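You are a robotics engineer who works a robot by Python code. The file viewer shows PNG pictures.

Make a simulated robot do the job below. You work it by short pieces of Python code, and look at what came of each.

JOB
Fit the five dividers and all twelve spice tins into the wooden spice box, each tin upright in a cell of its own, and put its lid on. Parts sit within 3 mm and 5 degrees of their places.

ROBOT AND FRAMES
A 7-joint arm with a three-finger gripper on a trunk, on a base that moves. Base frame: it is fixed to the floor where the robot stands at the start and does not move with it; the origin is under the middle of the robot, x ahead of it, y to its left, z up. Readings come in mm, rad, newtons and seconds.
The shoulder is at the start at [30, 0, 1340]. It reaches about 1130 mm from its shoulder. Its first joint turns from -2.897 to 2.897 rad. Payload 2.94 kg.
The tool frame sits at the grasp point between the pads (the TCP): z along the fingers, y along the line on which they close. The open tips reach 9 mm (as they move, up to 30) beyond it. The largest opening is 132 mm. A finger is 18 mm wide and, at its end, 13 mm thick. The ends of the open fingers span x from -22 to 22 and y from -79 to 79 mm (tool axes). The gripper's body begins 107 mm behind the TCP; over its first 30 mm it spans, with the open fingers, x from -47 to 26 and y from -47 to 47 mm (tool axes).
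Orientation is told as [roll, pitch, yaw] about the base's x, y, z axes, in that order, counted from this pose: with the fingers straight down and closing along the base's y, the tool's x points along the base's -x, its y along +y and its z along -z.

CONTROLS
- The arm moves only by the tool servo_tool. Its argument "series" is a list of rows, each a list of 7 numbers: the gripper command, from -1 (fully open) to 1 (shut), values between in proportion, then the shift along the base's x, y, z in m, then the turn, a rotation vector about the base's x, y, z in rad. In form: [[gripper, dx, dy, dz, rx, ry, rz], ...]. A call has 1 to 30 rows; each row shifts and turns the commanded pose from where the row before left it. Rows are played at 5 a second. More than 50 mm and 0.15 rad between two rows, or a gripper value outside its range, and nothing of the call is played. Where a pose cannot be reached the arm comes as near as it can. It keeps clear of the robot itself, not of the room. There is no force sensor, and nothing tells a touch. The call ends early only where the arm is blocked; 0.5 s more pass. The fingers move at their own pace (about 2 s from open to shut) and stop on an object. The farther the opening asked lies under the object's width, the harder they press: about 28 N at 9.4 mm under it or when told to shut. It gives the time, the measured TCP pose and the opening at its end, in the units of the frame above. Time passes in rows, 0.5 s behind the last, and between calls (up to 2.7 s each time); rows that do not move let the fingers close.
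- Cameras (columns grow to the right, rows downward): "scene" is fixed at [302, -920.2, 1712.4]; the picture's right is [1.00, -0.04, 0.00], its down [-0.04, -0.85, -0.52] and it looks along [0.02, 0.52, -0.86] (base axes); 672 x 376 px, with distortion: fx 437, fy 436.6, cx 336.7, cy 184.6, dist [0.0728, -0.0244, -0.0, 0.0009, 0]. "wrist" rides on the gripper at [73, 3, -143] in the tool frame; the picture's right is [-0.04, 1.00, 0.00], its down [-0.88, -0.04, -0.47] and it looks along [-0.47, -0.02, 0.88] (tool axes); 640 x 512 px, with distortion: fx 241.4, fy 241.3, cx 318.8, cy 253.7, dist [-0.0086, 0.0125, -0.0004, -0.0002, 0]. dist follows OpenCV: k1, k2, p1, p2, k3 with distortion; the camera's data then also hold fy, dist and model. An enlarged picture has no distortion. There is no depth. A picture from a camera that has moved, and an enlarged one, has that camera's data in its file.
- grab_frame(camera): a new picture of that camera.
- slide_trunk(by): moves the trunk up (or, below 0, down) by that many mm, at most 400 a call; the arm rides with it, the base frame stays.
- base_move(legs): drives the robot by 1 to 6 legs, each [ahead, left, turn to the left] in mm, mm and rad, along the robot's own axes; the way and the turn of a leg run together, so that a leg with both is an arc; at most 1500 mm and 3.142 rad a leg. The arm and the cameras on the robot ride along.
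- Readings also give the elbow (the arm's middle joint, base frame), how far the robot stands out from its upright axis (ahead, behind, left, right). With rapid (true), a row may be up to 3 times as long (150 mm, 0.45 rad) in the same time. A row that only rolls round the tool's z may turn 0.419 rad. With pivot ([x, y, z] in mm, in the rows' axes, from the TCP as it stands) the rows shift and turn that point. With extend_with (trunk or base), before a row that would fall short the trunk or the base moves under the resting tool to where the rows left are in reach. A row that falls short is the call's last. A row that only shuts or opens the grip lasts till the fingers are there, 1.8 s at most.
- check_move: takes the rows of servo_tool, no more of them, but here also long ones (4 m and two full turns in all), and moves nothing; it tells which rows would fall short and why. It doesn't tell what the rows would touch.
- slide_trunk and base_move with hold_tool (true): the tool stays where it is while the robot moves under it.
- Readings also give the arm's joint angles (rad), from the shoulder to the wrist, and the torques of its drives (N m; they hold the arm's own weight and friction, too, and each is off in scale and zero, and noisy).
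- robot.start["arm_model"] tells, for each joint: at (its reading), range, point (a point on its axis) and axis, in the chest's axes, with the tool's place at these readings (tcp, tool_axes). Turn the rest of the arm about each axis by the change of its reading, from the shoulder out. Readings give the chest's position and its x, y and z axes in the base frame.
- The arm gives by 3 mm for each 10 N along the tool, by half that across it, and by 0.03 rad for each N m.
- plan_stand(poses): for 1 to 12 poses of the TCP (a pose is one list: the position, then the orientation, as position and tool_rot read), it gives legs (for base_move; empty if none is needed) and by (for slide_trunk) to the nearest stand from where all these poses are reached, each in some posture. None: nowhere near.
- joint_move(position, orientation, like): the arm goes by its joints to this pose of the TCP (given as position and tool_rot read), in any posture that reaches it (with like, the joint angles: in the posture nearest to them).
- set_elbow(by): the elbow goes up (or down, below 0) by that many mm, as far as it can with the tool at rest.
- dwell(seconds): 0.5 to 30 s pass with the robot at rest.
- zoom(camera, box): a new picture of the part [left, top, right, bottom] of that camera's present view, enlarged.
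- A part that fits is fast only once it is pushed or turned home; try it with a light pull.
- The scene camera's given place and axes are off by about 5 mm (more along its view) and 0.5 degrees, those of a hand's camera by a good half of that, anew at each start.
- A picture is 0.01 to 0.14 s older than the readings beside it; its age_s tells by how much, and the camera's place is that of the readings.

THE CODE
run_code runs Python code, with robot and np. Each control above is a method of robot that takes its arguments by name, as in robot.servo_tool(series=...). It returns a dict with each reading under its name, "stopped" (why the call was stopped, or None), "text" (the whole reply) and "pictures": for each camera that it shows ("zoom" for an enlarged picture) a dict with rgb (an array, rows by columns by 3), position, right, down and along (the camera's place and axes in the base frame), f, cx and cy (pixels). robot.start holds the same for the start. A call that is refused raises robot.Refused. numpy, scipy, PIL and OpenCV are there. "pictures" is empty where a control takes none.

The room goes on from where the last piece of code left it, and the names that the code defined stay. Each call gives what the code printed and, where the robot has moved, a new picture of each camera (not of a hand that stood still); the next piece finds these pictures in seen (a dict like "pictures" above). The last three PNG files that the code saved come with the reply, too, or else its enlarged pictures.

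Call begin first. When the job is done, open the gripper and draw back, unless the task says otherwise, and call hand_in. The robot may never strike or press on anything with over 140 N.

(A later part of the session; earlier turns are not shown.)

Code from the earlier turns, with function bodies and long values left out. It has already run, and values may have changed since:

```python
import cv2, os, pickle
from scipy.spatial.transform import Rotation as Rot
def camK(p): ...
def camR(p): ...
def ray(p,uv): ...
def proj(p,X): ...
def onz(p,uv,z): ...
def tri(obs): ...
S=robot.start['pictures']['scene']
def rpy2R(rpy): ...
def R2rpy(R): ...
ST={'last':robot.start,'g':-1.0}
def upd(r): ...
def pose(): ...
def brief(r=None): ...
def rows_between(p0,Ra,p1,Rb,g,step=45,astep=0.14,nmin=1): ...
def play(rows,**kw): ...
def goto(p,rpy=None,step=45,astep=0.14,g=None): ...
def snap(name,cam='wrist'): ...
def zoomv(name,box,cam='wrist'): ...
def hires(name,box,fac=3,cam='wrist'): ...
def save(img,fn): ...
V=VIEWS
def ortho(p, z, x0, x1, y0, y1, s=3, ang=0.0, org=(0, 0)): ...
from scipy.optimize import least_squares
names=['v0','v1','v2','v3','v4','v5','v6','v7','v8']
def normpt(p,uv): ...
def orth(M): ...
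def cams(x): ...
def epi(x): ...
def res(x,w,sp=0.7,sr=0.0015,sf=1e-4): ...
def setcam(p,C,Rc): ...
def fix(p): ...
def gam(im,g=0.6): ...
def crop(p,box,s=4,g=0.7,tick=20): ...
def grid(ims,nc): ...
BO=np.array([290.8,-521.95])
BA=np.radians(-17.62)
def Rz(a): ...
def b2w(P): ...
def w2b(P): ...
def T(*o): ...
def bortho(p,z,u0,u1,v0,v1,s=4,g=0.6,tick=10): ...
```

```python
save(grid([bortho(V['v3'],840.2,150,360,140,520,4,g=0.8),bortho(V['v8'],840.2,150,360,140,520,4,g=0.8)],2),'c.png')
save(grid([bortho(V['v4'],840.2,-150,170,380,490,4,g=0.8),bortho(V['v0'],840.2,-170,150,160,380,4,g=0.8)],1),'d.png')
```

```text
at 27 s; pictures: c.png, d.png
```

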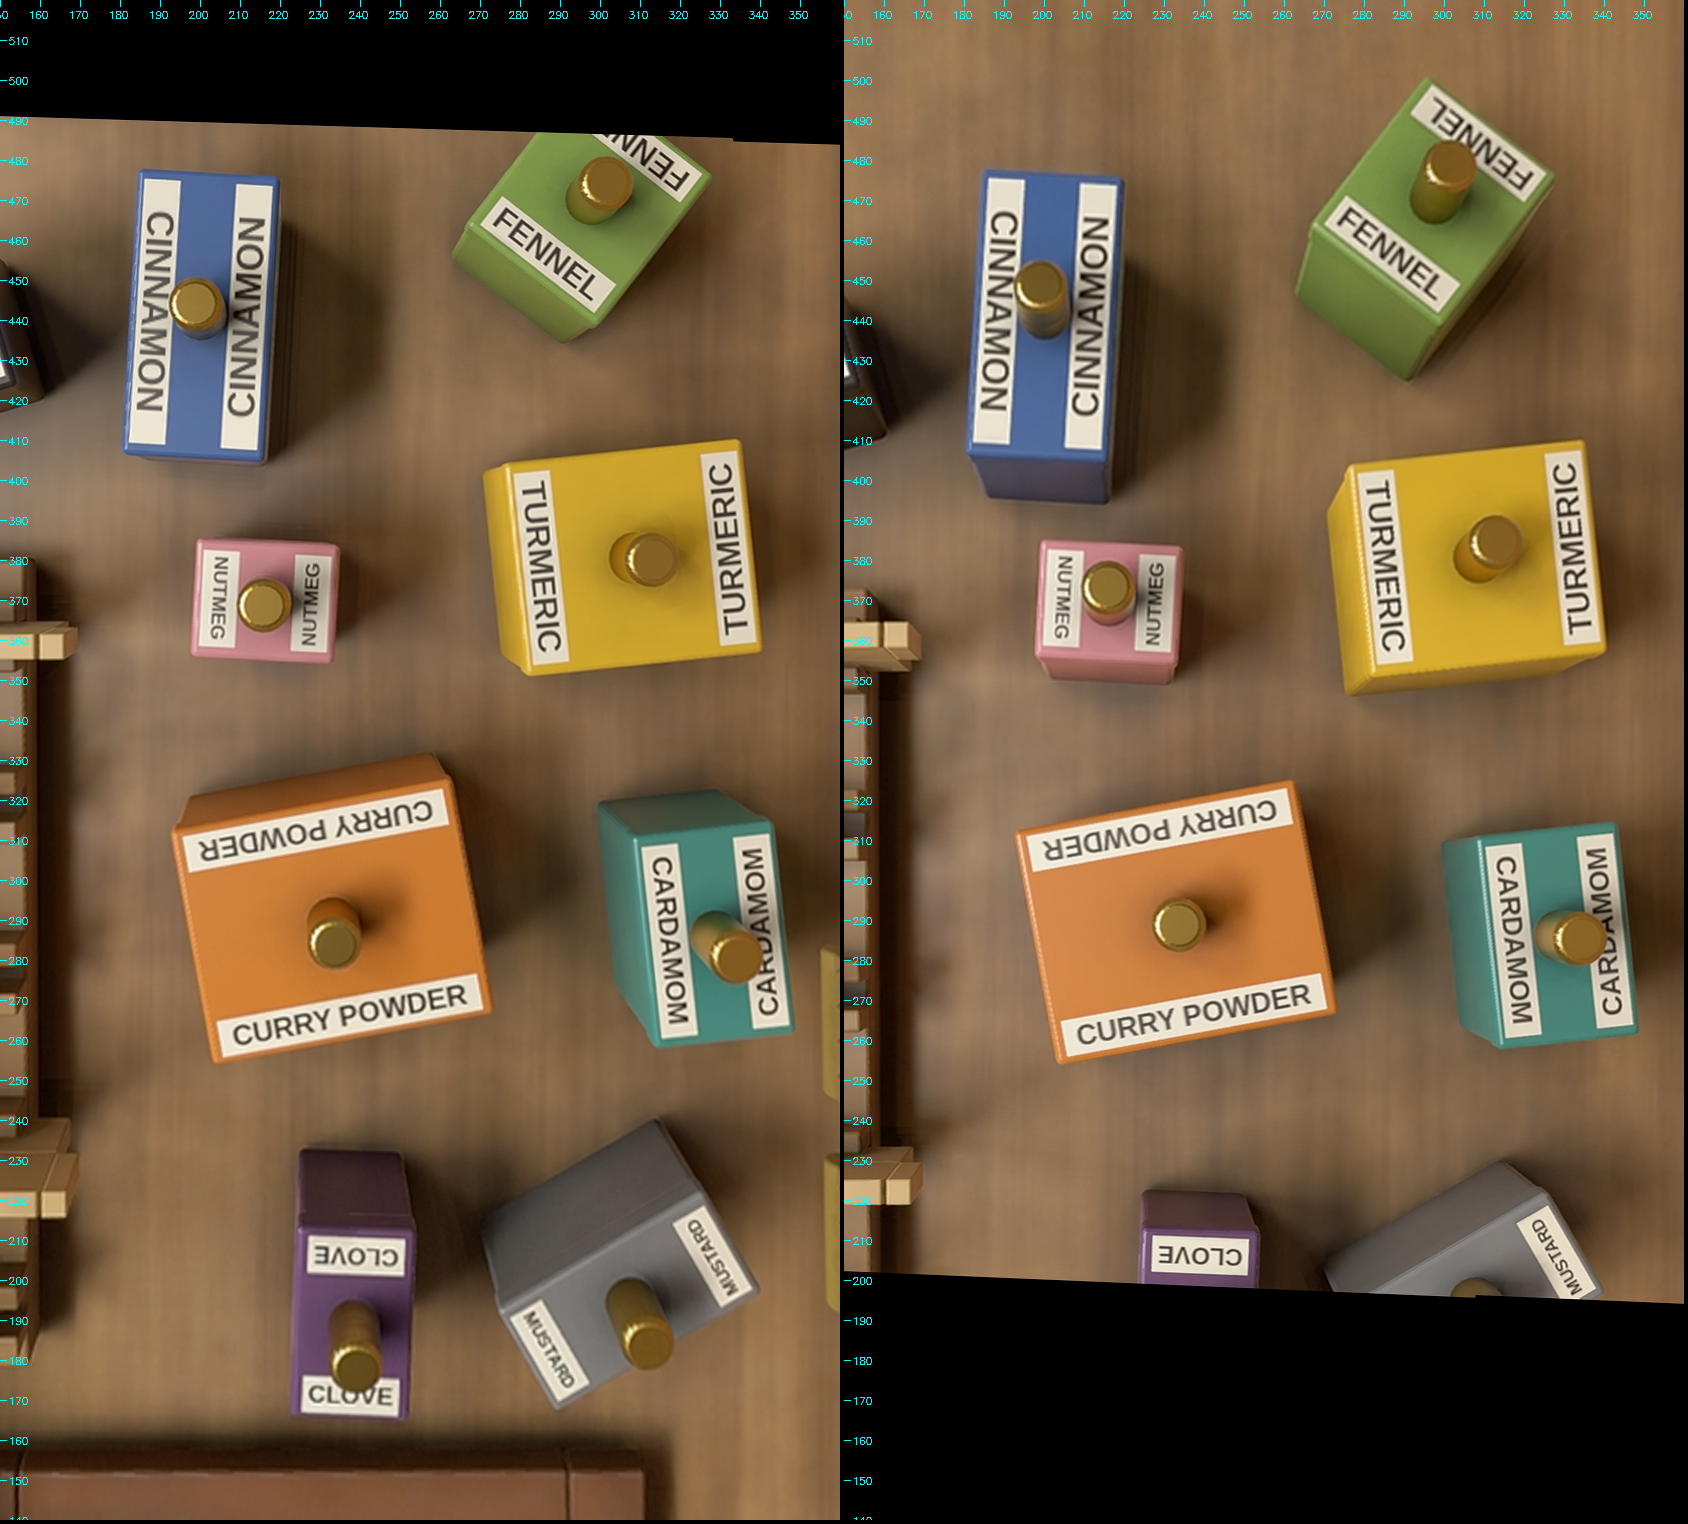

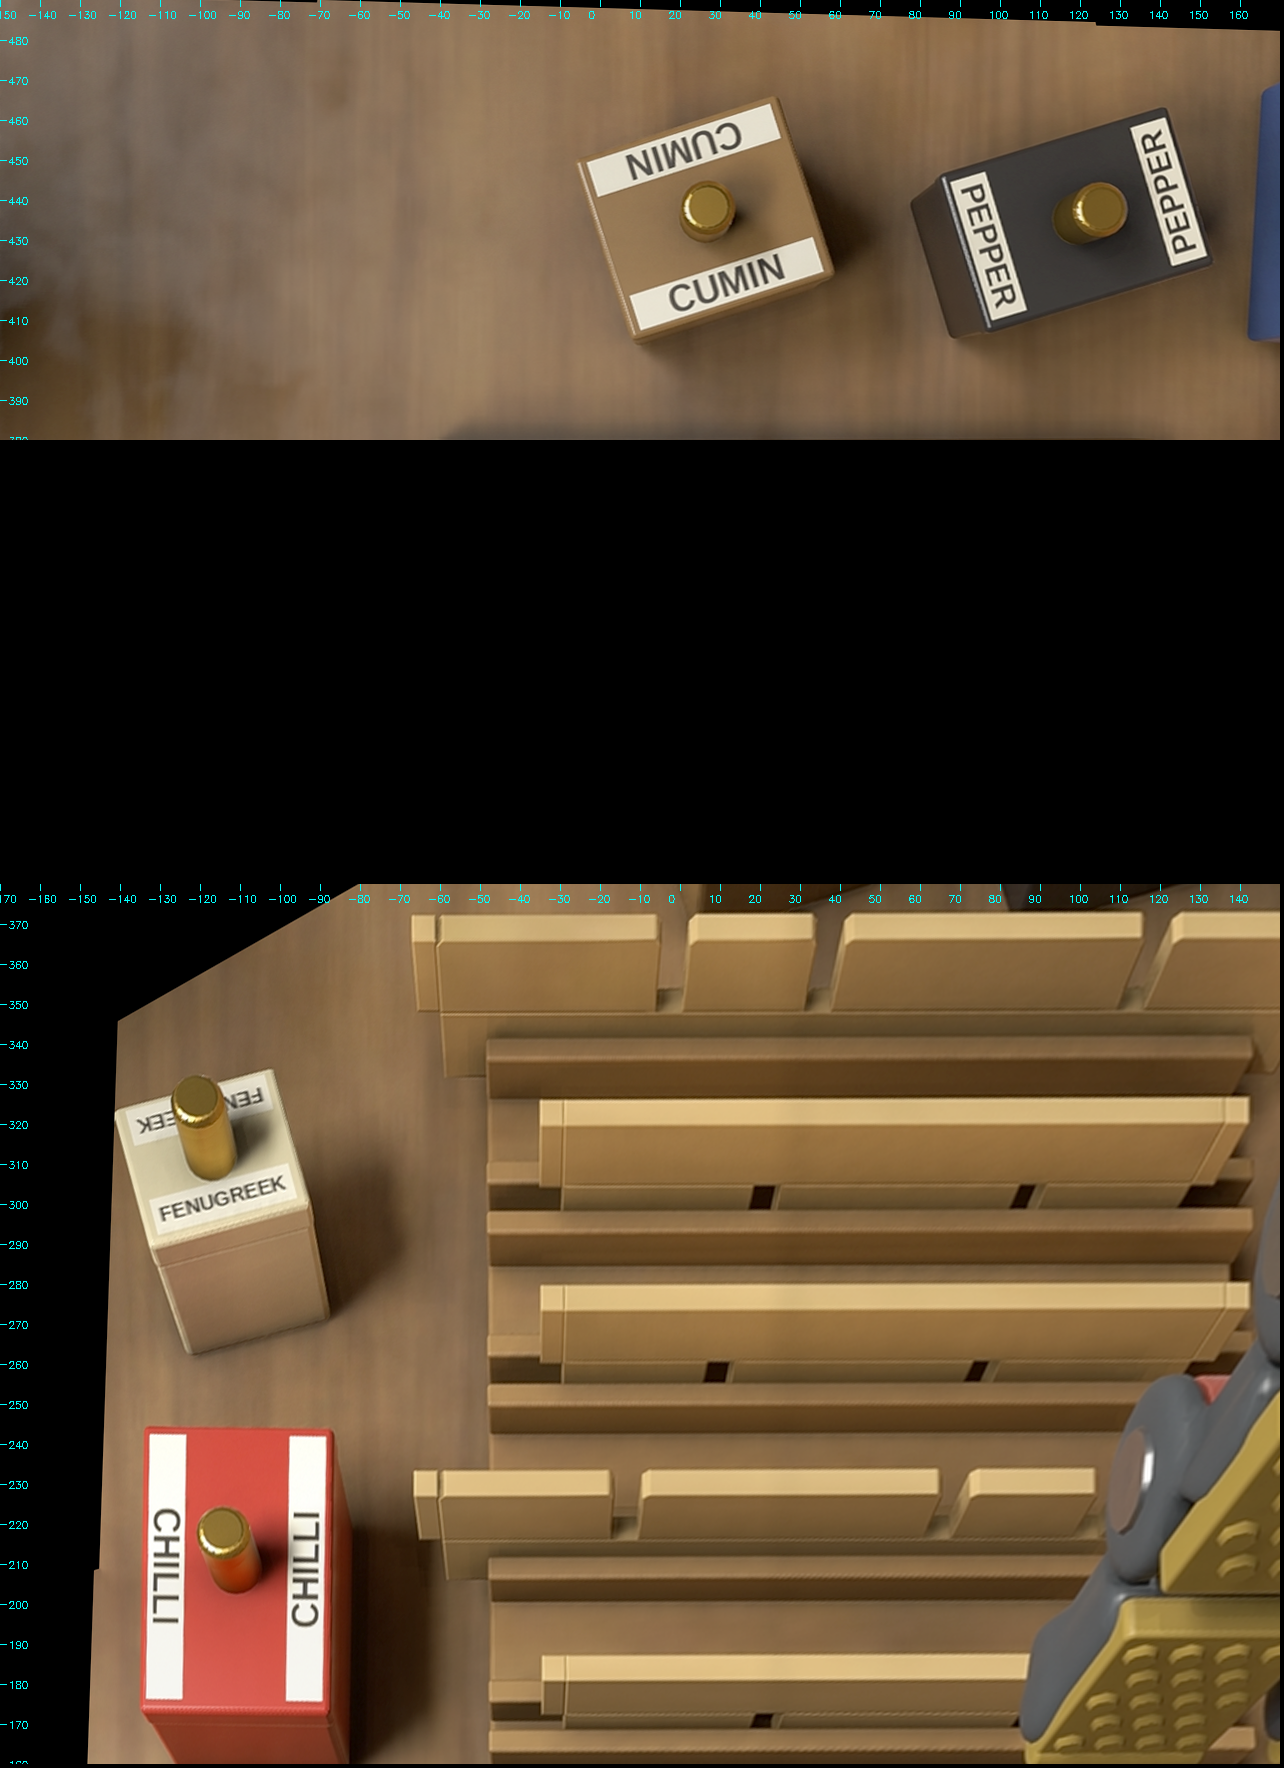

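```python
goto([400,-450,1100],[0,0,0.3])
goto([330,-640,1200],[0,0,-1.57]);brief()
def grip(g,n=1):
    ST['g']=g; return play([[g,0,0,0,0,0,0]]*n)
ims=[];ims2=[]
for g in (0.0,0.55,0.8,1.0):
    grip(g,3);brief()
    p=fix(hires('g%.2f'%g,[215,170,428,340],3));ims.append(p['rgb'])
    c=proj(S,pose()[0]+[0,0,40])
    q=zoomv('gs%.2f'%g,[c[0]-84,c[1]-47,c[0]+84,c[1]+47],'scene');ims2.append(q['rgb'])
save(grid(ims,2),'c.png');save(grid(ims2,2),'d.png')
```

```text
t 32.8 pos [329.1, -636.8, 1201.5] rot [-0.008, 0.0, -1.569] w 132.2 stop None q [1.131, 0.557, 0.34, 1.192, -0.005, 1.051, 0.443]
t 35.0 pos [328.9, -636.8, 1201.1] rot [-0.01, 0.003, -1.569] w 66.3 stop None q [1.131, 0.562, 0.339, 1.189, -0.009, 1.056, 0.443]
t 36.6 pos [328.7, -636.9, 1201.6] rot [-0.008, 0.002, -1.569] w 30.0 stop None q [1.131, 0.559, 0.339, 1.192, -0.007, 1.052, 0.442]
t 37.8 pos [329.3, -637.1, 1200.8] rot [-0.008, 0.002, -1.569] w 12.8 stop None q [1.131, 0.559, 0.339, 1.192, -0.007, 1.054, 0.443]
t 39.0 pos [329.6, -637.4, 1200.8] rot [-0.01, 0.003, -1.569] w 0.1 stop None q [1.131, 0.56, 0.339, 1.189, -0.009, 1.056, 0.443]
at 39 s; pictures: scene, wrist, c.png, d.png
```

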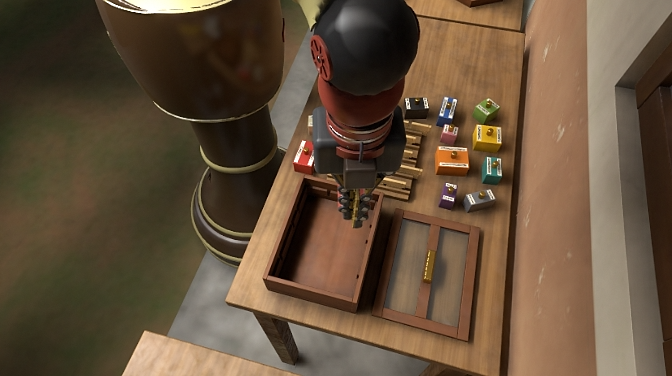

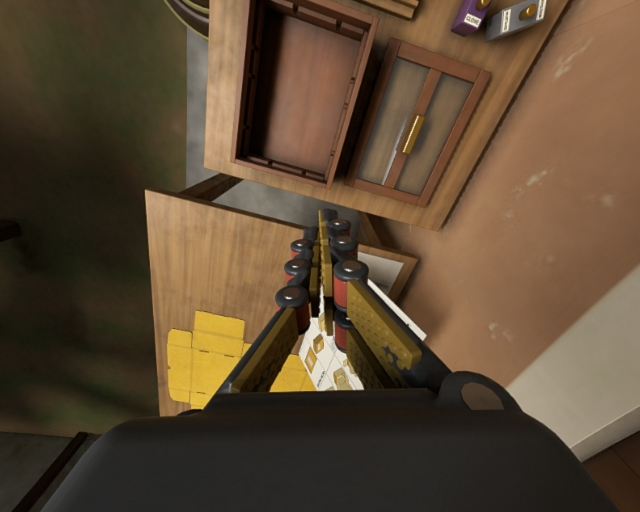

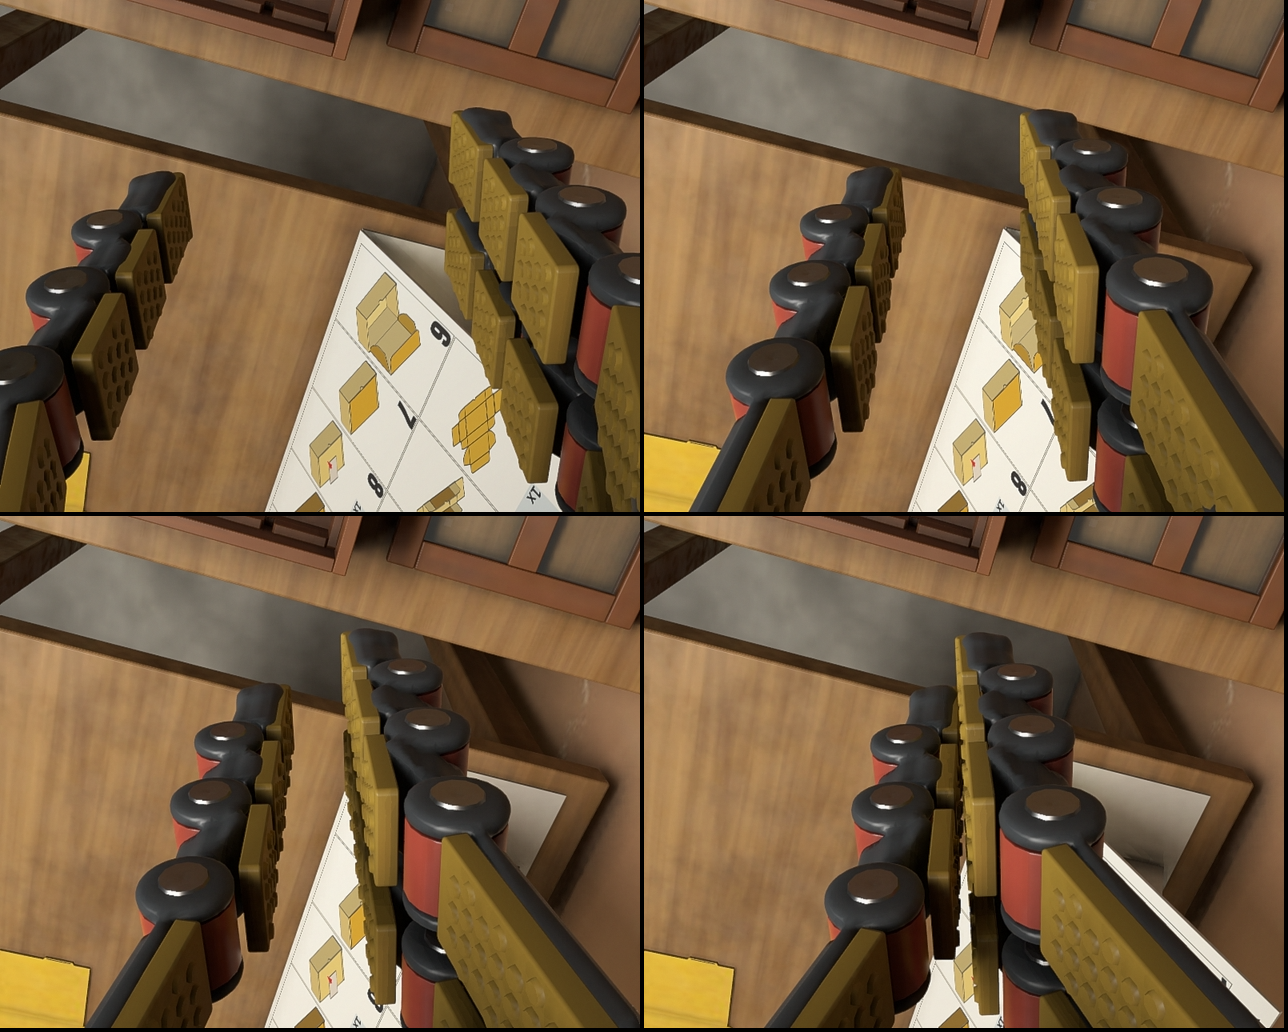

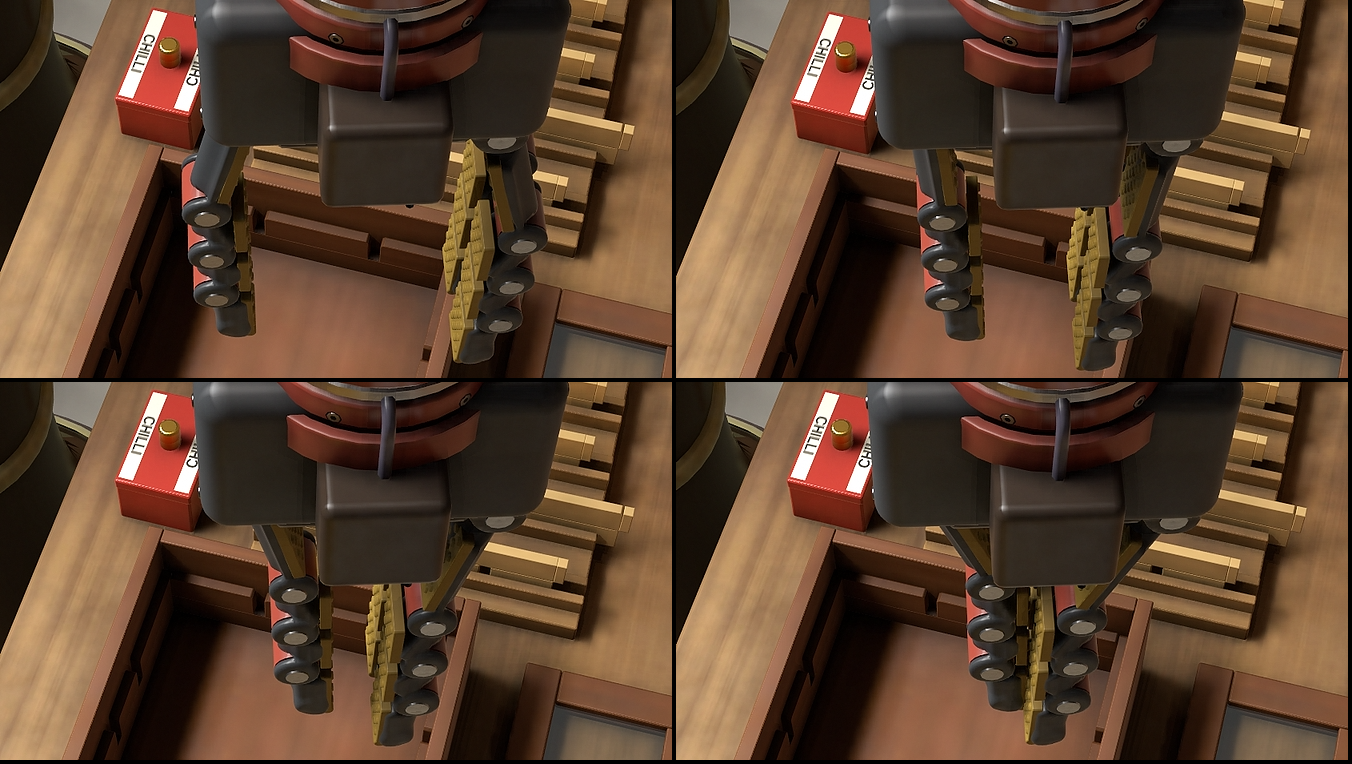

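```python
CT=np.mean([V[n]['tcp'][1].T@(V[n]['position']-V[n]['tcp'][0]) for n in names],0)
RT=Rot.from_matrix([V[n]['tcp'][1].T@camR(V[n]).T for n in names]).mean().as_matrix()
print(CT,RT)
def toolcam(p):
    q=dict(p);setcam(q,CT,RT);return q
def onx(p,uv,xx):
    v=ray(p,uv);return p['position']+v*(xx-p['position'][0])/v[0]
for n,f,t in [('v1',(1096,647),(494,727)),('g0.00',(454,112),(185,175)),('g0.55',(1021-644,115),(900-644,172)),('g0.80',(341,633-516),(291,688-516)),('g1.00',(956-644,637-516),None)]:
    q=toolcam(V[n]);print(n,[onx(q,f,xx) for xx in (21,22)],[onx(q,t,xx) for xx in (8,9)] if t else '')
grip(0.8,2)
r=robot.check_move(series=[[0.8,0,0.1,0.0,-0.9,0,0]]);print(r['text'])
```

```text
[  75.826    2.16  -142.131] [[-0.043 -0.88  -0.472]
 [ 0.999 -0.037 -0.022]
 [ 0.002 -0.473  0.881]]
v1 [array([21.   , 67.828,  9.666]), array([22.   , 66.63 ,  6.897])] [array([  8.   , -66.312,   8.591]), array([  9.   , -65.302,   6.369])]
g0.00 [array([21.   , 34.234, 29.625]), array([22.   , 33.649, 26.492])] [array([  8.   , -33.041,  27.933]), array([  9.   , -32.522,  25.425])]
g0.55 [array([21.   , 15.487, 29.734]), array([22.   , 15.244, 26.599])] [array([  8.   , -15.093,  28.08 ]), array([  9.   , -14.838,  25.571])]
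g0.80 [array([21.   ,  6.669, 29.313]), array([22.   ,  6.587, 26.186])] [array([ 8.   , -6.237, 27.159]), array([ 9.   , -6.113, 24.663])]
g1.00 [array([21.   , -0.419, 27.114]), array([22.   , -0.372, 24.027])] 
every row is in reach
at 40 s; pictures: scene, wrist
```

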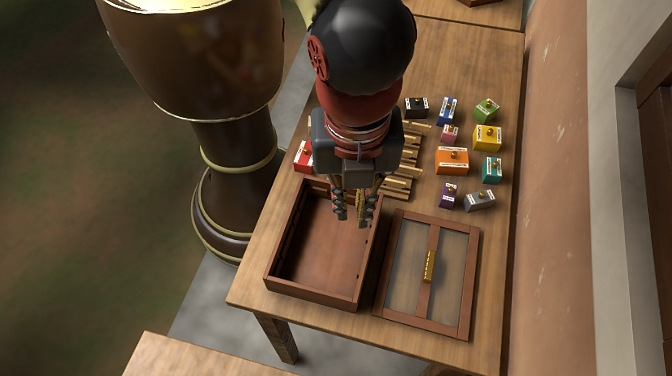

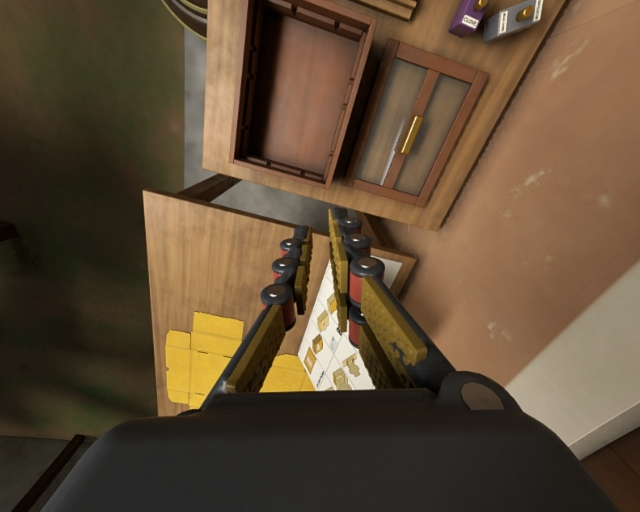

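```python
p0,Ra=pose()
Rb=Rot.from_rotvec([-1.0,0,0]).as_matrix()@rpy2R([0,0,-np.pi/2])
goto([330,-690,1230],Rb);brief()
def toolortho(q,axis,val,s=5):
    t,R=q['tcp']
    a=np.arange(-70,70,1/s);z=np.arange(-130,45,1/s);A,Z=np.meshgrid(a,z)
    L=np.stack([np.full_like(A,val),A,Z],-1) if axis=='x' else np.stack([A,np.full_like(A,val),Z],-1)
    uv=proj(q,(L.reshape(-1,3)@R.T+t)).reshape(*A.shape,2).astype(np.float32)
    im=np.ascontiguousarray(gam(cv2.remap(q['rgb'],uv[...,0],uv[...,1],cv2.INTER_CUBIC),0.7))
    for u in range(-60,70,10):
        X=int((u+70)*s);cv2.line(im,(X,0),(X,im.shape[0]),(0,255,255),1) if u==0 else cv2.line(im,(X,0),(X,8),(0,255,255),1);cv2.putText(im,str(u),(X-10,20),0,0.35,(0,255,255),1)
    for v in range(-120,45,10):
        Y=int((v+130)*s);cv2.line(im,(0,Y),(8,Y),(0,255,255),1);cv2.putText(im,str(v),(10,Y+4),0,0.35,(0,255,255),1)
    return im
t,R=pose();c=proj(S,t+R@[0,0,-40])
q1=hires('side1',[c[0]-80,c[1]-85,c[0]+80,c[1]+85],4,'scene')
goto([330,-690,1230],Rb@Rz(-np.pi/2));brief()
t,R=pose();c=proj(S,t+R@[0,0,-40])
q2=hires('side2',[c[0]-80,c[1]-85,c[0]+80,c[1]+85],4,'scene')
print(R.T@(S['position']-t))
save(grid([toolortho(q1,'x',-15),toolortho(q2,'y',-15 if (R.T@(S['position']-t))[1]<0 else 15)],2),'c.png')
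```

```text
t 42.4 pos [330.7, -690.1, 1229.1] rot [-0.008, -1.0, -1.57] w 12.8 stop None q [0.997, -0.058, 1.237, 1.103, -1.686, 0.485, 2.039]
t 45.2 pos [328.3, -691.0, 1231.4] rot [-0.994, -0.007, 0.007] w 12.8 stop None q [1.007, 0.12, 0.892, 1.391, -1.923, 0.489, 0.728]
[  24.536 -528.224  -70.45 ]
at 45 s; pictures: scene, wrist, c.png
```

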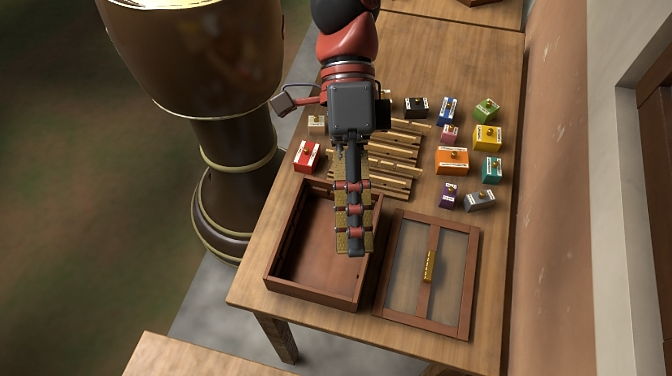

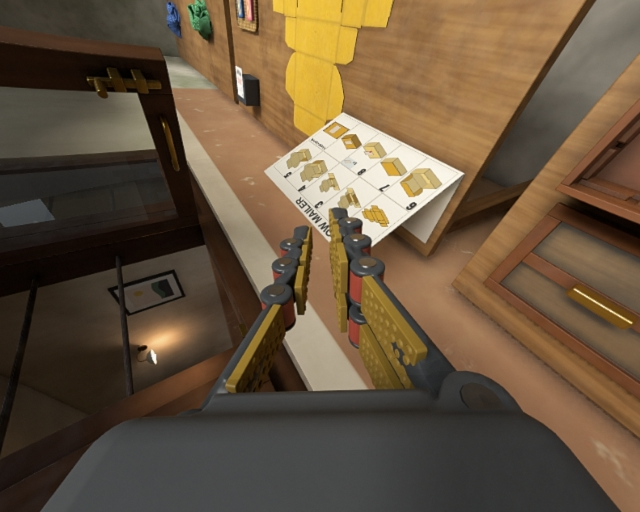

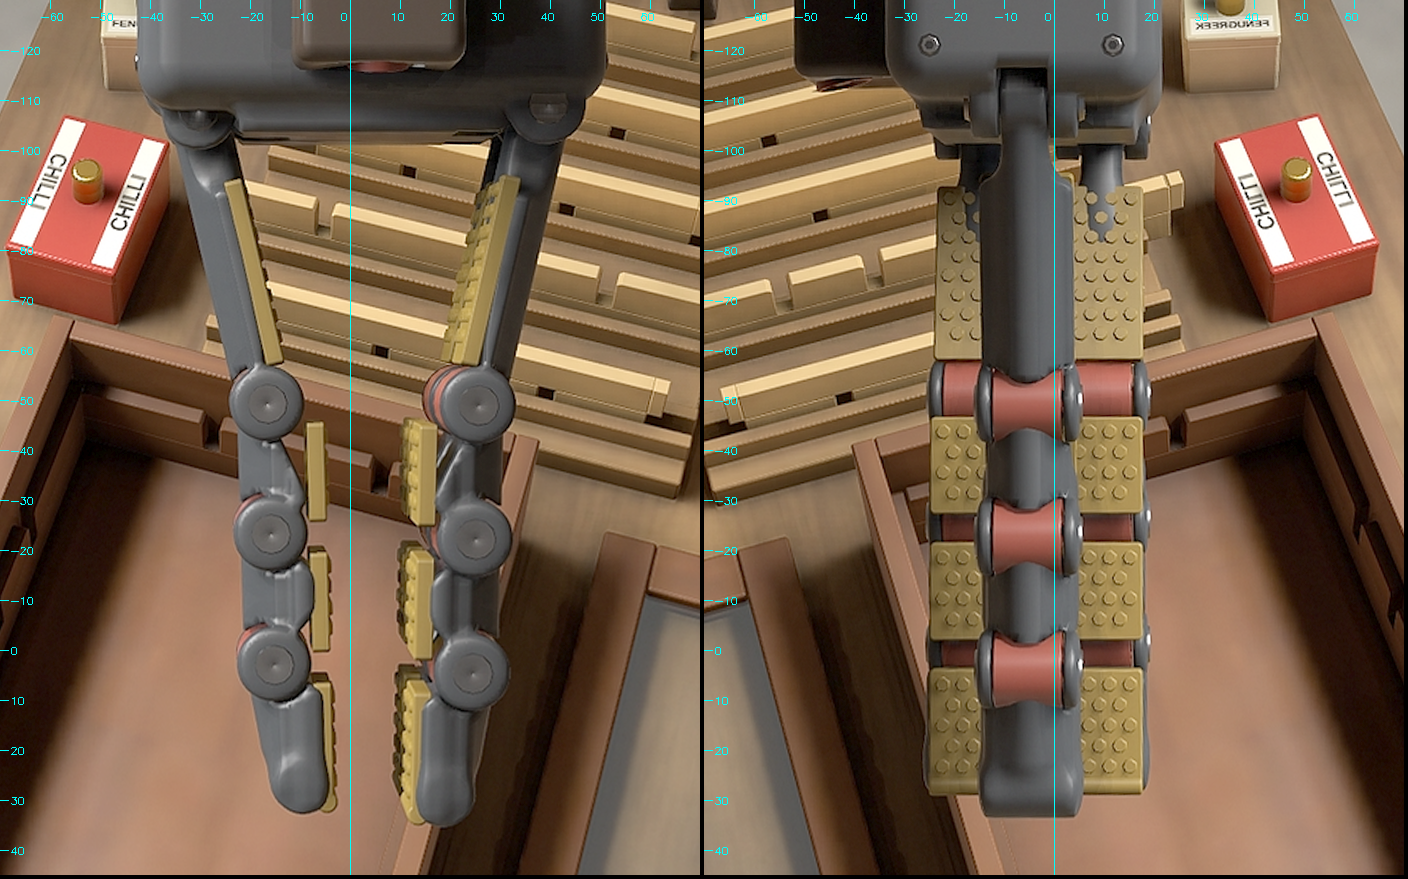

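```python
goto([330,-600,1180],[0,0,-0.8])
pp=b2w([0,0,960]);goto(pp,[0,0,BA-np.pi/2]);brief()
p=fix(hires('t1',[110,0,530,340],3));save(p['rgb'],'c.png')
print('rail top',T(('v1',(647,284)),('v7',(1007,673))), T(('v6',(236,149)),('v7',(574.5,690))))
print('wall',T(('v2',(625,838)),('v8',(310,131))))
print('table edge',w2b(onz(V['v3'],[(1243,5),(1120,640)],801)))
```

```text
t 50.4 pos [291.7, -518.3, 958.7] rot [0.001, 0.0, -1.882] w 12.8 stop None q [1.107, 0.618, 0.531, 1.52, 0.002, 0.469, 0.773]
rail top (array([-50.667, 179.732, 815.156]), array([4.8, 3.5])) (array([151.904, 176.342, 824.275]), array([1.5, 0.7]))
wall (array([402.178, 209.858, 782.437]), array([0.3, 0.6]))
table edge [[383.465 495.57  801.   ]
 [384.369 272.377 801.   ]]
at 50 s; pictures: scene, wrist, c.png
```

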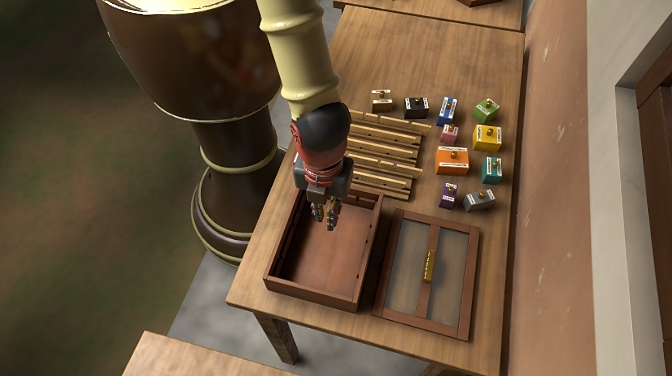

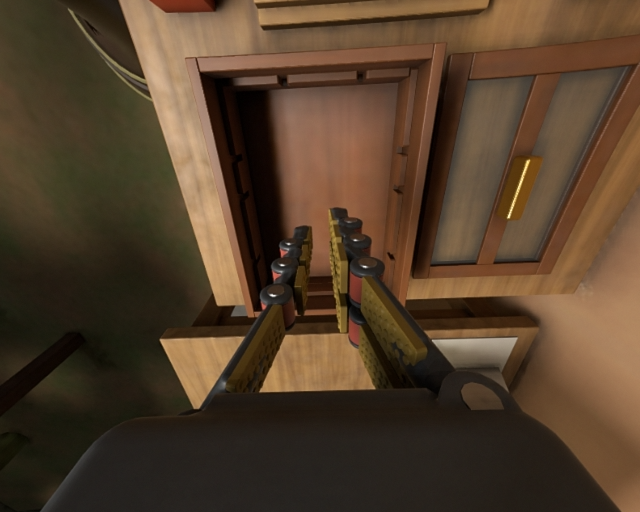

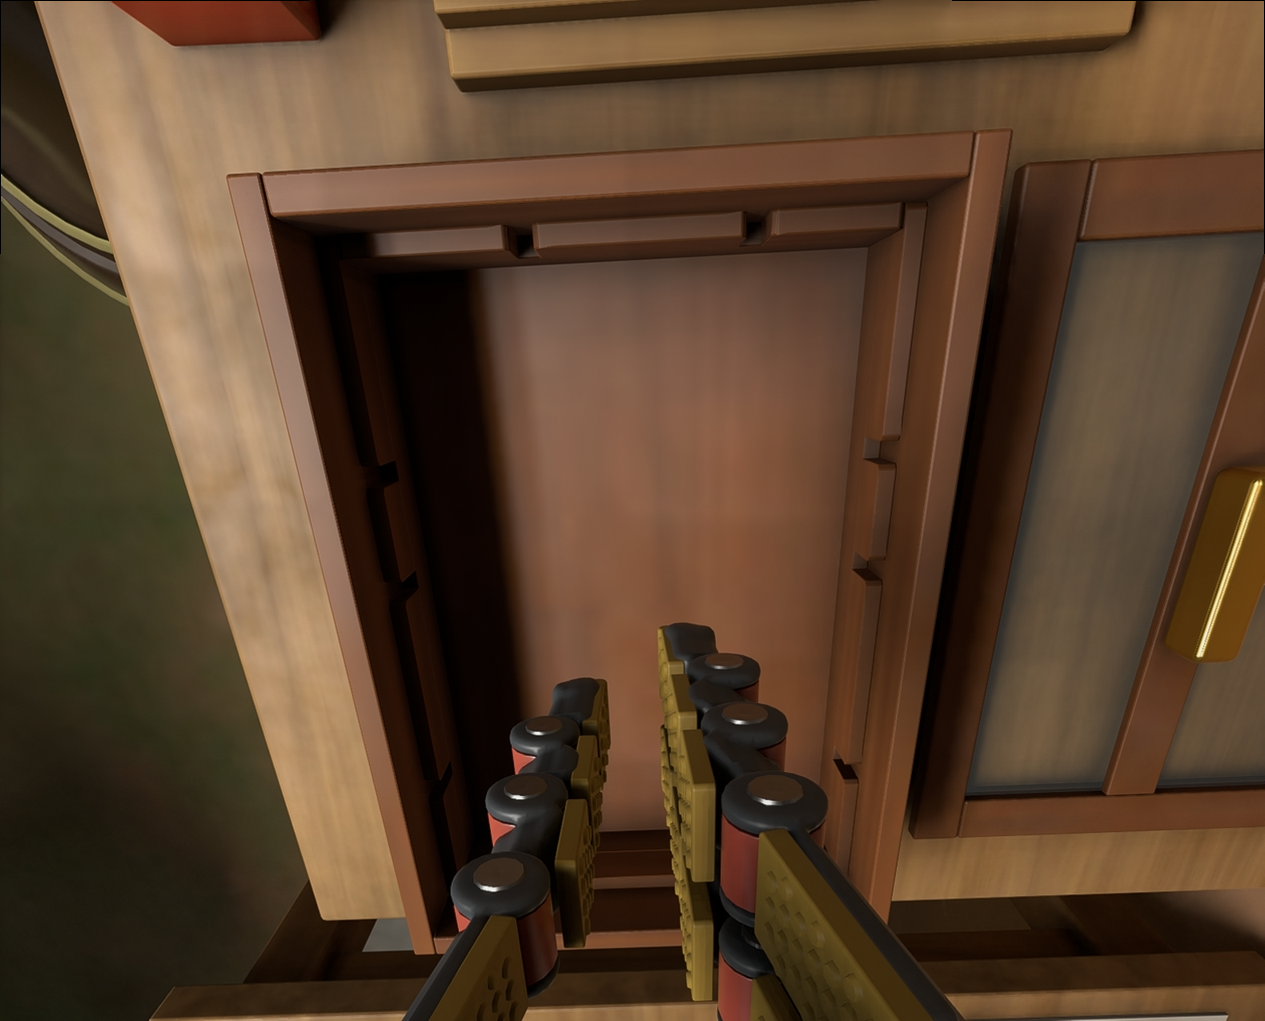

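```python
from scipy.ndimage import map_coordinates, gaussian_filter1d
EX,EY,EZ=np.eye(3)
def pproj(p,X):
    Xc=(X-p['position'])@camR(p).T
    return np.stack([p['f']*Xc[...,0]/Xc[...,2]+p['cx'],p['f']*Xc[...,1]/Xc[...,2]+p['cy']],-1)
def hits(O,P,boxes,eps=0.35):
    # P (n,3) points; is segment P->O blocked by AABBs (shrunk by eps)
    out=np.zeros(len(P),bool);D=O-P;D=np.where(np.abs(D)<1e-9,1e-9,D)
    for lo,hi in boxes:
        t1=(np.array(lo)+eps-P)/D;t2=(np.array(hi)-eps-P)/D
        a=np.minimum(t1,t2).max(1);b=np.maximum(t1,t2).min(1)
        out|=(a<b)&(b>0)&(a<1)
    return out
def edge_pts(E,O,ch=10):
    # E: list of (P0,P1,n1,n2,r,kind) in object frame ; O camera in the object frame; kind: 's' silhouette only,'a' any,'c' concave/flat
    M=[];Dr=[];L=[];ID=[];SH=[]
    for k,(P0,P1,n1,n2,r,kind) in enumerate(E):
        P0=np.array(P0,float);P1=np.array(P1,float);ln=np.linalg.norm(P1-P0);d=(P1-P0)/ln
        n=max(1,int(round(ln/ch)));m=P0+np.outer((np.arange(n)+.5)/n,P1-P0);w=O-P0
        v1,v2=w@n1>0,w@n2>0;sh=m.copy()
        if kind=='c':
            if not(v1 and v2):continue
        elif v1!=v2:
            nn=np.cross(d,w);nn/=np.linalg.norm(nn)
            if nn@(n1+n2)<0:nn=-nn
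            sh=m-r*(n1+n2)+r*nn
        elif v1 and v2 and kind=='a': sh=m-r*(n1+n2)*(1-.707)
        else: continue
        M.append(m);SH.append(sh);Dr.append(np.tile(d,(n,1)));L.append(np.full(n,ln/n));ID.append(np.full(n,k))
    return [np.concatenate(a) for a in(M,SH,Dr,L,ID)]
def prep(p):
    if 'lin' not in p: p['lin']=(np.power(p['rgb'].astype(np.float32)/255+0.01,0.55)*255)
    return p['lin']
def measure(p,A,B,rng,thr=1.0):
    # A,B (n,2) chunk end pixels -> offsets along normals
    im=prep(p);d=B-A;ln=np.linalg.norm(d,axis=1,keepdims=True);d=d/np.maximum(ln,1e-6);nr=np.c_[-d[:,1],d[:,0]]
    s=np.arange(-rng-2,rng+2.01,0.5);a=np.linspace(0,1,12)
    G=A[:,None,None]+(B-A)[:,None,None]*a[None,:,None,None]+nr[:,None,None]*s[None,None,:,None]
    n=len(A);G=G.reshape(n*12,len(s),2).astype(np.float32)
    pr=cv2.remap(im,G[...,0],G[...,1],cv2.INTER_LINEAR,borderMode=cv2.BORDER_REPLICATE).reshape(n,12,len(s),3).mean(1)
    g=np.linalg.norm(gaussian_filter1d(pr,1.6,axis=1,order=1),axis=2)*2
    off=np.zeros(n);st=np.zeros(n)
    for i in range(n):
        gi=g[i];pk=np.where((gi[1:-1]>gi[:-2])&(gi[1:-1]>=gi[2:]))[0]+1;pk=pk[np.abs(s[pk])<=rng]
        if not len(pk):continue
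        j=pk[np.argmax(gi[pk]*np.exp(-0.5*(s[pk]/(0.8*rng))**2))]
        den=gi[j-1]-2*gi[j]+gi[j+1];off[i]=s[j]+0.25*(gi[j-1]-gi[j+1])/den;st[i]=gi[j]
    h,w=im.shape[:2];mid=(A+B)/2
    ok=(st>thr)&(np.minimum(A,B).min(1)>6)&(np.maximum(A,B)[:,0]<w-6)&(np.maximum(A,B)[:,1]<h-6)
    return mid+nr*off[:,None],nr,ok,st
def finger_boxes(w):
    h=w/2
    return [([-11,-h-19,-60],[11,-h+.3,29]),([-24,h-.3,-60],[24,h+20,29]),([-12,-max(h+22,42),-110],[12,-min(h+3,22),-45]),([-24,min(h+3,22),-110],[24,max(h+22,42),-45]),([-50,-50,-140],[27,50,-100])]
def observe(p,Ro,to,E,occ,rng,w=None,ch=10,thr=1.0,extra=()):
    O=Ro.T@(p['position']-to);m,sh,d,L,ID=edge_pts(E,O,ch)
    vis=np.ones(len(m),bool)
    for e in(-.5,0,.5):
        q=m+d*L[:,None]*e;vis&=~hits(O,q,occ);Xw=q@Ro.T+to
        if w is not None:
            Xt=(Xw-p['position'])@camR(p).T@RT.T+CT;vis&=~hits(CT,Xt,finger_boxes(w),-0.3)
        for Re,te,be in extra: vis&=~hits(Re.T@(p['position']-te),(Xw-te)@Re,be,-0.8)
        vis&=(Xw-p['position'])@p['along']>20
    sh,d,L,ID=sh[vis],d[vis],L[vis],ID[vis]
    if len(sh)==0: return np.zeros((0,3)),np.zeros((0,2)),np.zeros((0,2)),np.zeros(0,int)
    A=pproj(p,(sh-d*L[:,None]*.45)@Ro.T+to);B=pproj(p,(sh+d*L[:,None]*.45)@Ro.T+to)
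    uv,nr,ok,st=measure(p,A,B,rng,thr)
    # carry the chunk's projected centre along
    c=pproj(p,sh@Ro.T+to);uv=c+nr*(((uv-c)*nr).sum(1))[:,None]
    return sh[ok],uv[ok],nr[ok],ID[ok]
def draw(p,obs,Ro,to,im=None,col=(0,255,0)):
    im=gam(p['rgb'],0.7).copy() if im is None else im
    X,uv,nr,ID=obs;c=pproj(p,X@Ro.T+to);e=((c-uv)*nr).sum(1)
    for a,n,ee in zip(c,nr,e):
        t=np.array([n[1],-n[0]])*4
        cv2.line(im,tuple(np.round((a-t)*16).astype(int)),tuple(np.round((a+t)*16).astype(int)),col if abs(ee)<1 else (255,0,0),1,cv2.LINE_AA,4)
    return im
BP=dict(OU=96.,OV=127.,IU=87.,IV=118.,LU=81.,LV=112.,zR=875.6,zL=847.,zF=813.,r=1.0)
NU=[-28.2,39.7];NV=[53.3,15.,-64.7]
def box_edges(b=None):
    b=b or BP;E=[]
    for s in(1,-1):
        E.append(([s*b['OU'],-b['OV']+3,b['zR']],[s*b['OU'],b['OV']-3,b['zR']],s*EX,EZ,b['r'],'s'))
        E.append(([-b['OU']+11,s*b['OV'],b['zR']],[b['OU']-11,s*b['OV'],b['zR']],s*EY,EZ,b['r'],'s'))
        E.append(([s*b['LU'],-b['LV']+2,b['zF']],[s*b['LU'],b['LV']-2,b['zF']],-s*EX,EZ,0,'c'))
        E.append(([-b['LU']+2,s*b['LV'],b['zF']],[b['LU']-2,s*b['LV'],b['zF']],-s*EY,EZ,0,'c'))
    return E
def box_occ(b=None):
    b=b or BP;o=[]
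    for s in(1,-1):
        for a,c,z in((b['IU'],b['OU'],b['zR']),(b['LU'],b['IU'],b['zL'])):
            o.append(([min(s*a,s*c),-b['OV'],801],[max(s*a,s*c),b['OV'],z]))
        for a,c,z in((b['IV'],b['OV'],b['zR']),(b['LV'],b['IV'],b['zL'])):
            o.append(([-b['OU'],min(s*a,s*c),801],[b['OU'],max(s*a,s*c),z]))
    return o
bn=['v0','v1','v5','v6','v7']
keys=['OU','OV','LU','LV','zR','zF']
y=np.r_[BO,BA,[BP[k] for k in keys]]
for rng in(4,2.5,2):
    b=dict(BP,**dict(zip(keys,y[3:])));Ro=Rz(y[2]);to=np.r_[y[:2],0]
    OB={n:observe(V[n],Ro,to,box_edges(b),box_occ(b),rng,132) for n in bn}
    def rs(z):
        out=[];dp=z[3:]-y[3:]
        for n in bn:
            X,uv,nr,ID=OB[n];X=X.copy();s=np.where(ID<4,1,-1);k=ID%4
            X[:,0]+=s*((k==0)*dp[0]+(k==2)*dp[2]);X[:,1]+=s*((k==1)*dp[1]+(k==3)*dp[3]);X[:,2]+=np.where(k<2,dp[4],dp[5])
            out.append(((pproj(V[n],X@Rz(z[2]).T+[z[0],z[1],0])-uv)*nr).sum(1))
        return np.concatenate(out)
    sol=least_squares(rs,y,loss='cauchy',f_scale=0.4,x_scale=[1,1,.01,1,1,1,1,1,1]);y=sol.x
    print(y[:2],np.degrees(y[2]),y[3:],np.median(np.abs(sol.fun)),len(sol.fun))
Ro=Rz(y[2]);to=np.r_[y[:2],0];b=dict(BP,**dict(zip(keys,y[3:])))
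for n in bn:
    X,uv,nr,ID=o=observe(V[n],Ro,to,box_edges(b),box_occ(b),2,132);e=((pproj(V[n],X@Ro.T+to)-uv)*nr).sum(1)
    print(n,{int(k):(round(float(np.median(e[ID==k])),2),int((ID==k).sum())) for k in set(ID)})
    if n=='v5':save(draw(V[n],o,Ro,to),'c.png')
```

```text
[ 290.899 -521.892] -17.62643061842931 [ 95.596 126.559  80.817 111.872 877.085 812.462] 0.16244113233810384 599
[ 290.896 -521.885] -17.627927602952365 [ 95.59  126.552  80.799 111.855 877.118 812.505] 0.1610768288756457 598
[ 290.898 -521.879] -17.627882319607085 [ 95.583 126.554  80.794 111.848 877.138 812.521] 0.16348210126930993 597
v0 {0: (-0.07, 24), 1: (0.15, 14), 2: (-0.18, 22), 3: (0.05, 16), 4: (0.1, 25), 5: (0.03, 16), 6: (-0.03, 22), 7: (-0.07, 16)}
v1 {0: (-0.1, 18), 2: (-0.1, 20), 4: (-0.14, 12), 6: (-0.24, 15), 7: (0.22, 8)}
v5 {0: (0.5, 19), 1: (0.06, 17), 2: (0.28, 22), 3: (-0.26, 16), 4: (0.05, 15), 5: (0.53, 11), 6: (0.14, 22), 7: (-0.08, 16)}
v6 {0: (-0.11, 25), 1: (-1.03, 10), 2: (-0.05, 22), 3: (-0.12, 15), 4: (-0.08, 18), 5: (-0.1, 8), 6: (-0.09, 22), 7: (-0.17, 15)}
v7 {0: (0.3, 16), 1: (0.53, 17), 2: (-0.12, 16), 3: (0.26, 16), 4: (0.27, 15), 6: (0.07, 16)}
at 50 s; pictures: c.png
```

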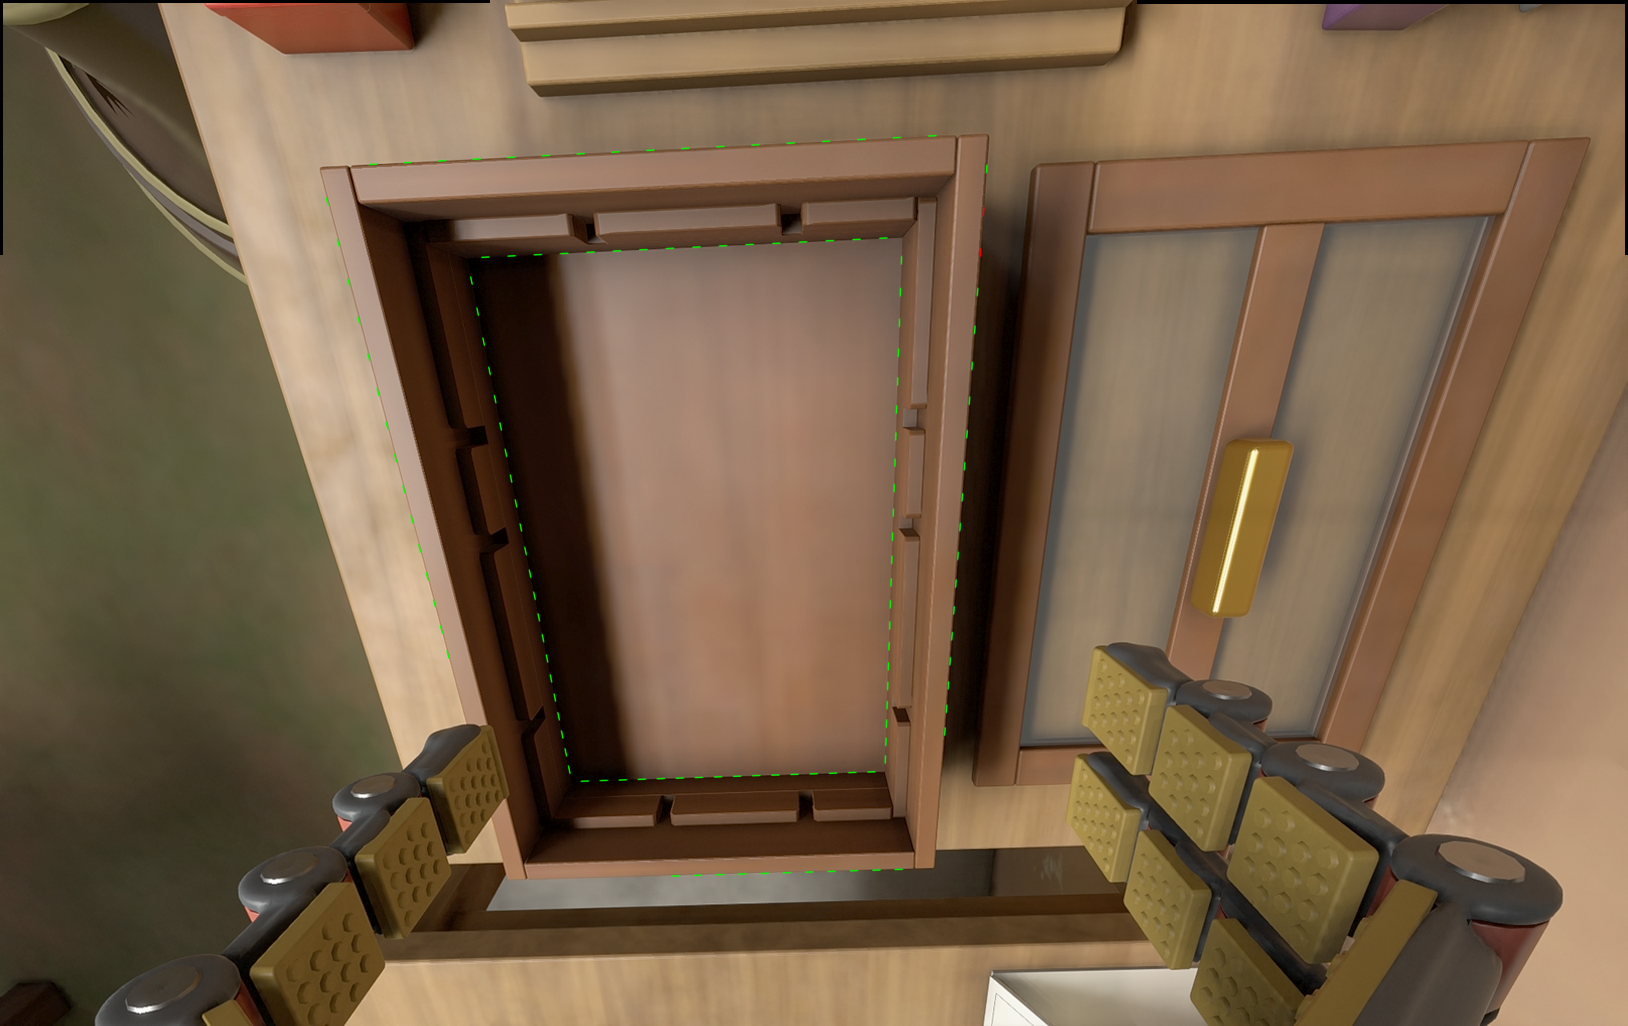

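```python
BO=y[:2].copy();BA=float(y[2]);BP.update(dict(zip(keys,y[3:])))
def fit_pose(p,Ro,to,E,occ,w,rngs=(7,4,2.5,2),sp=(2,2,2),sr=(.004,.004,.004),piv=None,ch=10,thr=1.0,extra=(),sig=0.4):
    # object pose refined in the camera's world; prior around the start, rotation about piv (world)
    R1,t1=Ro.copy(),np.array(to,float);piv=t1 if piv is None else np.array(piv,float);z=np.zeros(6)
    sg=np.r_[sp,sr]
    def mk(z):
        dR=Ro@Rot.from_rotvec(z[3:]).as_matrix()@Ro.T;return dR@Ro,dR@(to-piv)+piv+Ro@z[:3]
    for rng in rngs:
        ob=X,uv,nr,ID=observe(p,R1,t1,E,occ,rng,w,ch,thr,extra)
        def f(z):
            R,t=mk(z);return ((pproj(p,X@R.T+t)-uv)*nr).sum(1)
        for sc in(rng/2,max(sig,rng/5),max(sig,rng/5)):
            wt=1/(1+(f(z)/sc)**2)
            z=least_squares(lambda q:np.r_[f(q)*wt/sig,q/sg],z,x_scale=sg).x
        R1,t1=mk(z)
    e=f(z)
    return R1,t1,ob,(float(np.median(np.abs(e))) if len(e) else 9,float((np.abs(e)<1).mean()) if len(e) else 0,len(e))
PLACED=[]
def locbox(p,w,extra=(),show=None,rngs=(8,4,2.5,2),verbose=True):
    Ro=Rz(BA);to=np.r_[BO,0]
    R1,t1,ob,q=fit_pose(p,Ro,to,box_edges(),box_occ()+PLACED,w,rngs,piv=p['position'],extra=extra)
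    im=draw(p,ob,R1,t1) if show else None
    C=Ro@R1.T@(p['position']-t1)+to;Rc=Ro@R1.T@camR(p).T
    d=(C-p['position'])@Ro;dr=Rot.from_matrix(Rc@camR(p)).as_rotvec()@Ro
    if verbose:print('loc: dC',d,'dr(mrad)',dr*1000,'q',np.round(q,2))
    setcam(p,C,Rc);return im
def vtcp(p):
    R=camR(p).T@RT.T;return p['position']-R@CT,R
def bpose(t,R): return w2b(t),R2rpy(Rz(-BA)@R)
locbox(V['t1'],13);print(bpose(*vtcp(V['t1'])),bpose(*V['t1']['tcp']))
for n in ['v0','v5','v6','v7']: locbox(V[n],132)
def plane_img(p,o,a,b,ra,rb,s=12):
    A,B=np.meshgrid(np.arange(ra[0],ra[1],1/s),np.arange(rb[1],rb[0],-1/s))
    X=b2w(np.array(o,float)+A[...,None]*a+B[...,None]*b);uv=pproj(p,X).astype(np.float32)
    im=cv2.remap(p['rgb'],uv[...,0],uv[...,1],cv2.INTER_CUBIC)
    im=(255*(im/max(im.max(),1))**0.6).astype(np.uint8)
    for k in(-3.5,3.5):
        X=int(round((k-ra[0])*s));im[::6,X]=(0,255,0)
    return im
ims=[]
for n in ['t1','v5','v6','v7']:
    for u in NU:
        for v in(115,-115): ims.append(plane_img(V[n],[u,v,847],EX,EY,(-7,7),(-6,6),10))
    for v in NV:
        for u in(84,-84): ims.append(plane_img(V[n],[u,v,847],EY,-EX,(-7,7),(-6,6),10))
save(grid(ims,10),'c.png')
```

```text
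loc: dC [ 0.003  0.092 -0.799] dr(mrad) [-0.607  1.07  -0.012] q [  0.08   0.99 110.  ]
(array([ -0.553,   3.201, 959.21 ]), array([-0.   ,  0.001, -1.574])) (array([ -0.32 ,   3.654, 958.7  ]), array([ 0.001,  0.   , -1.574]))
loc: dC [ 0.371 -0.351 -0.098] dr(mrad) [ 0.858  1.009 -0.679] q [  0.06   0.94 155.  ]
loc: dC [ 0.294 -0.263  0.165] dr(mrad) [0.926 0.67  0.813] q [  0.07   0.99 138.  ]
loc: dC [-0.525  0.718  0.316] dr(mrad) [-1.615 -1.638  0.557] q [  0.13   0.85 135.  ]
loc: dC [ 0.545 -0.778 -0.22 ] dr(mrad) [ 1.894  1.633 -0.374] q [ 0.07  0.99 96.  ]
at 50 s; pictures: c.png
```

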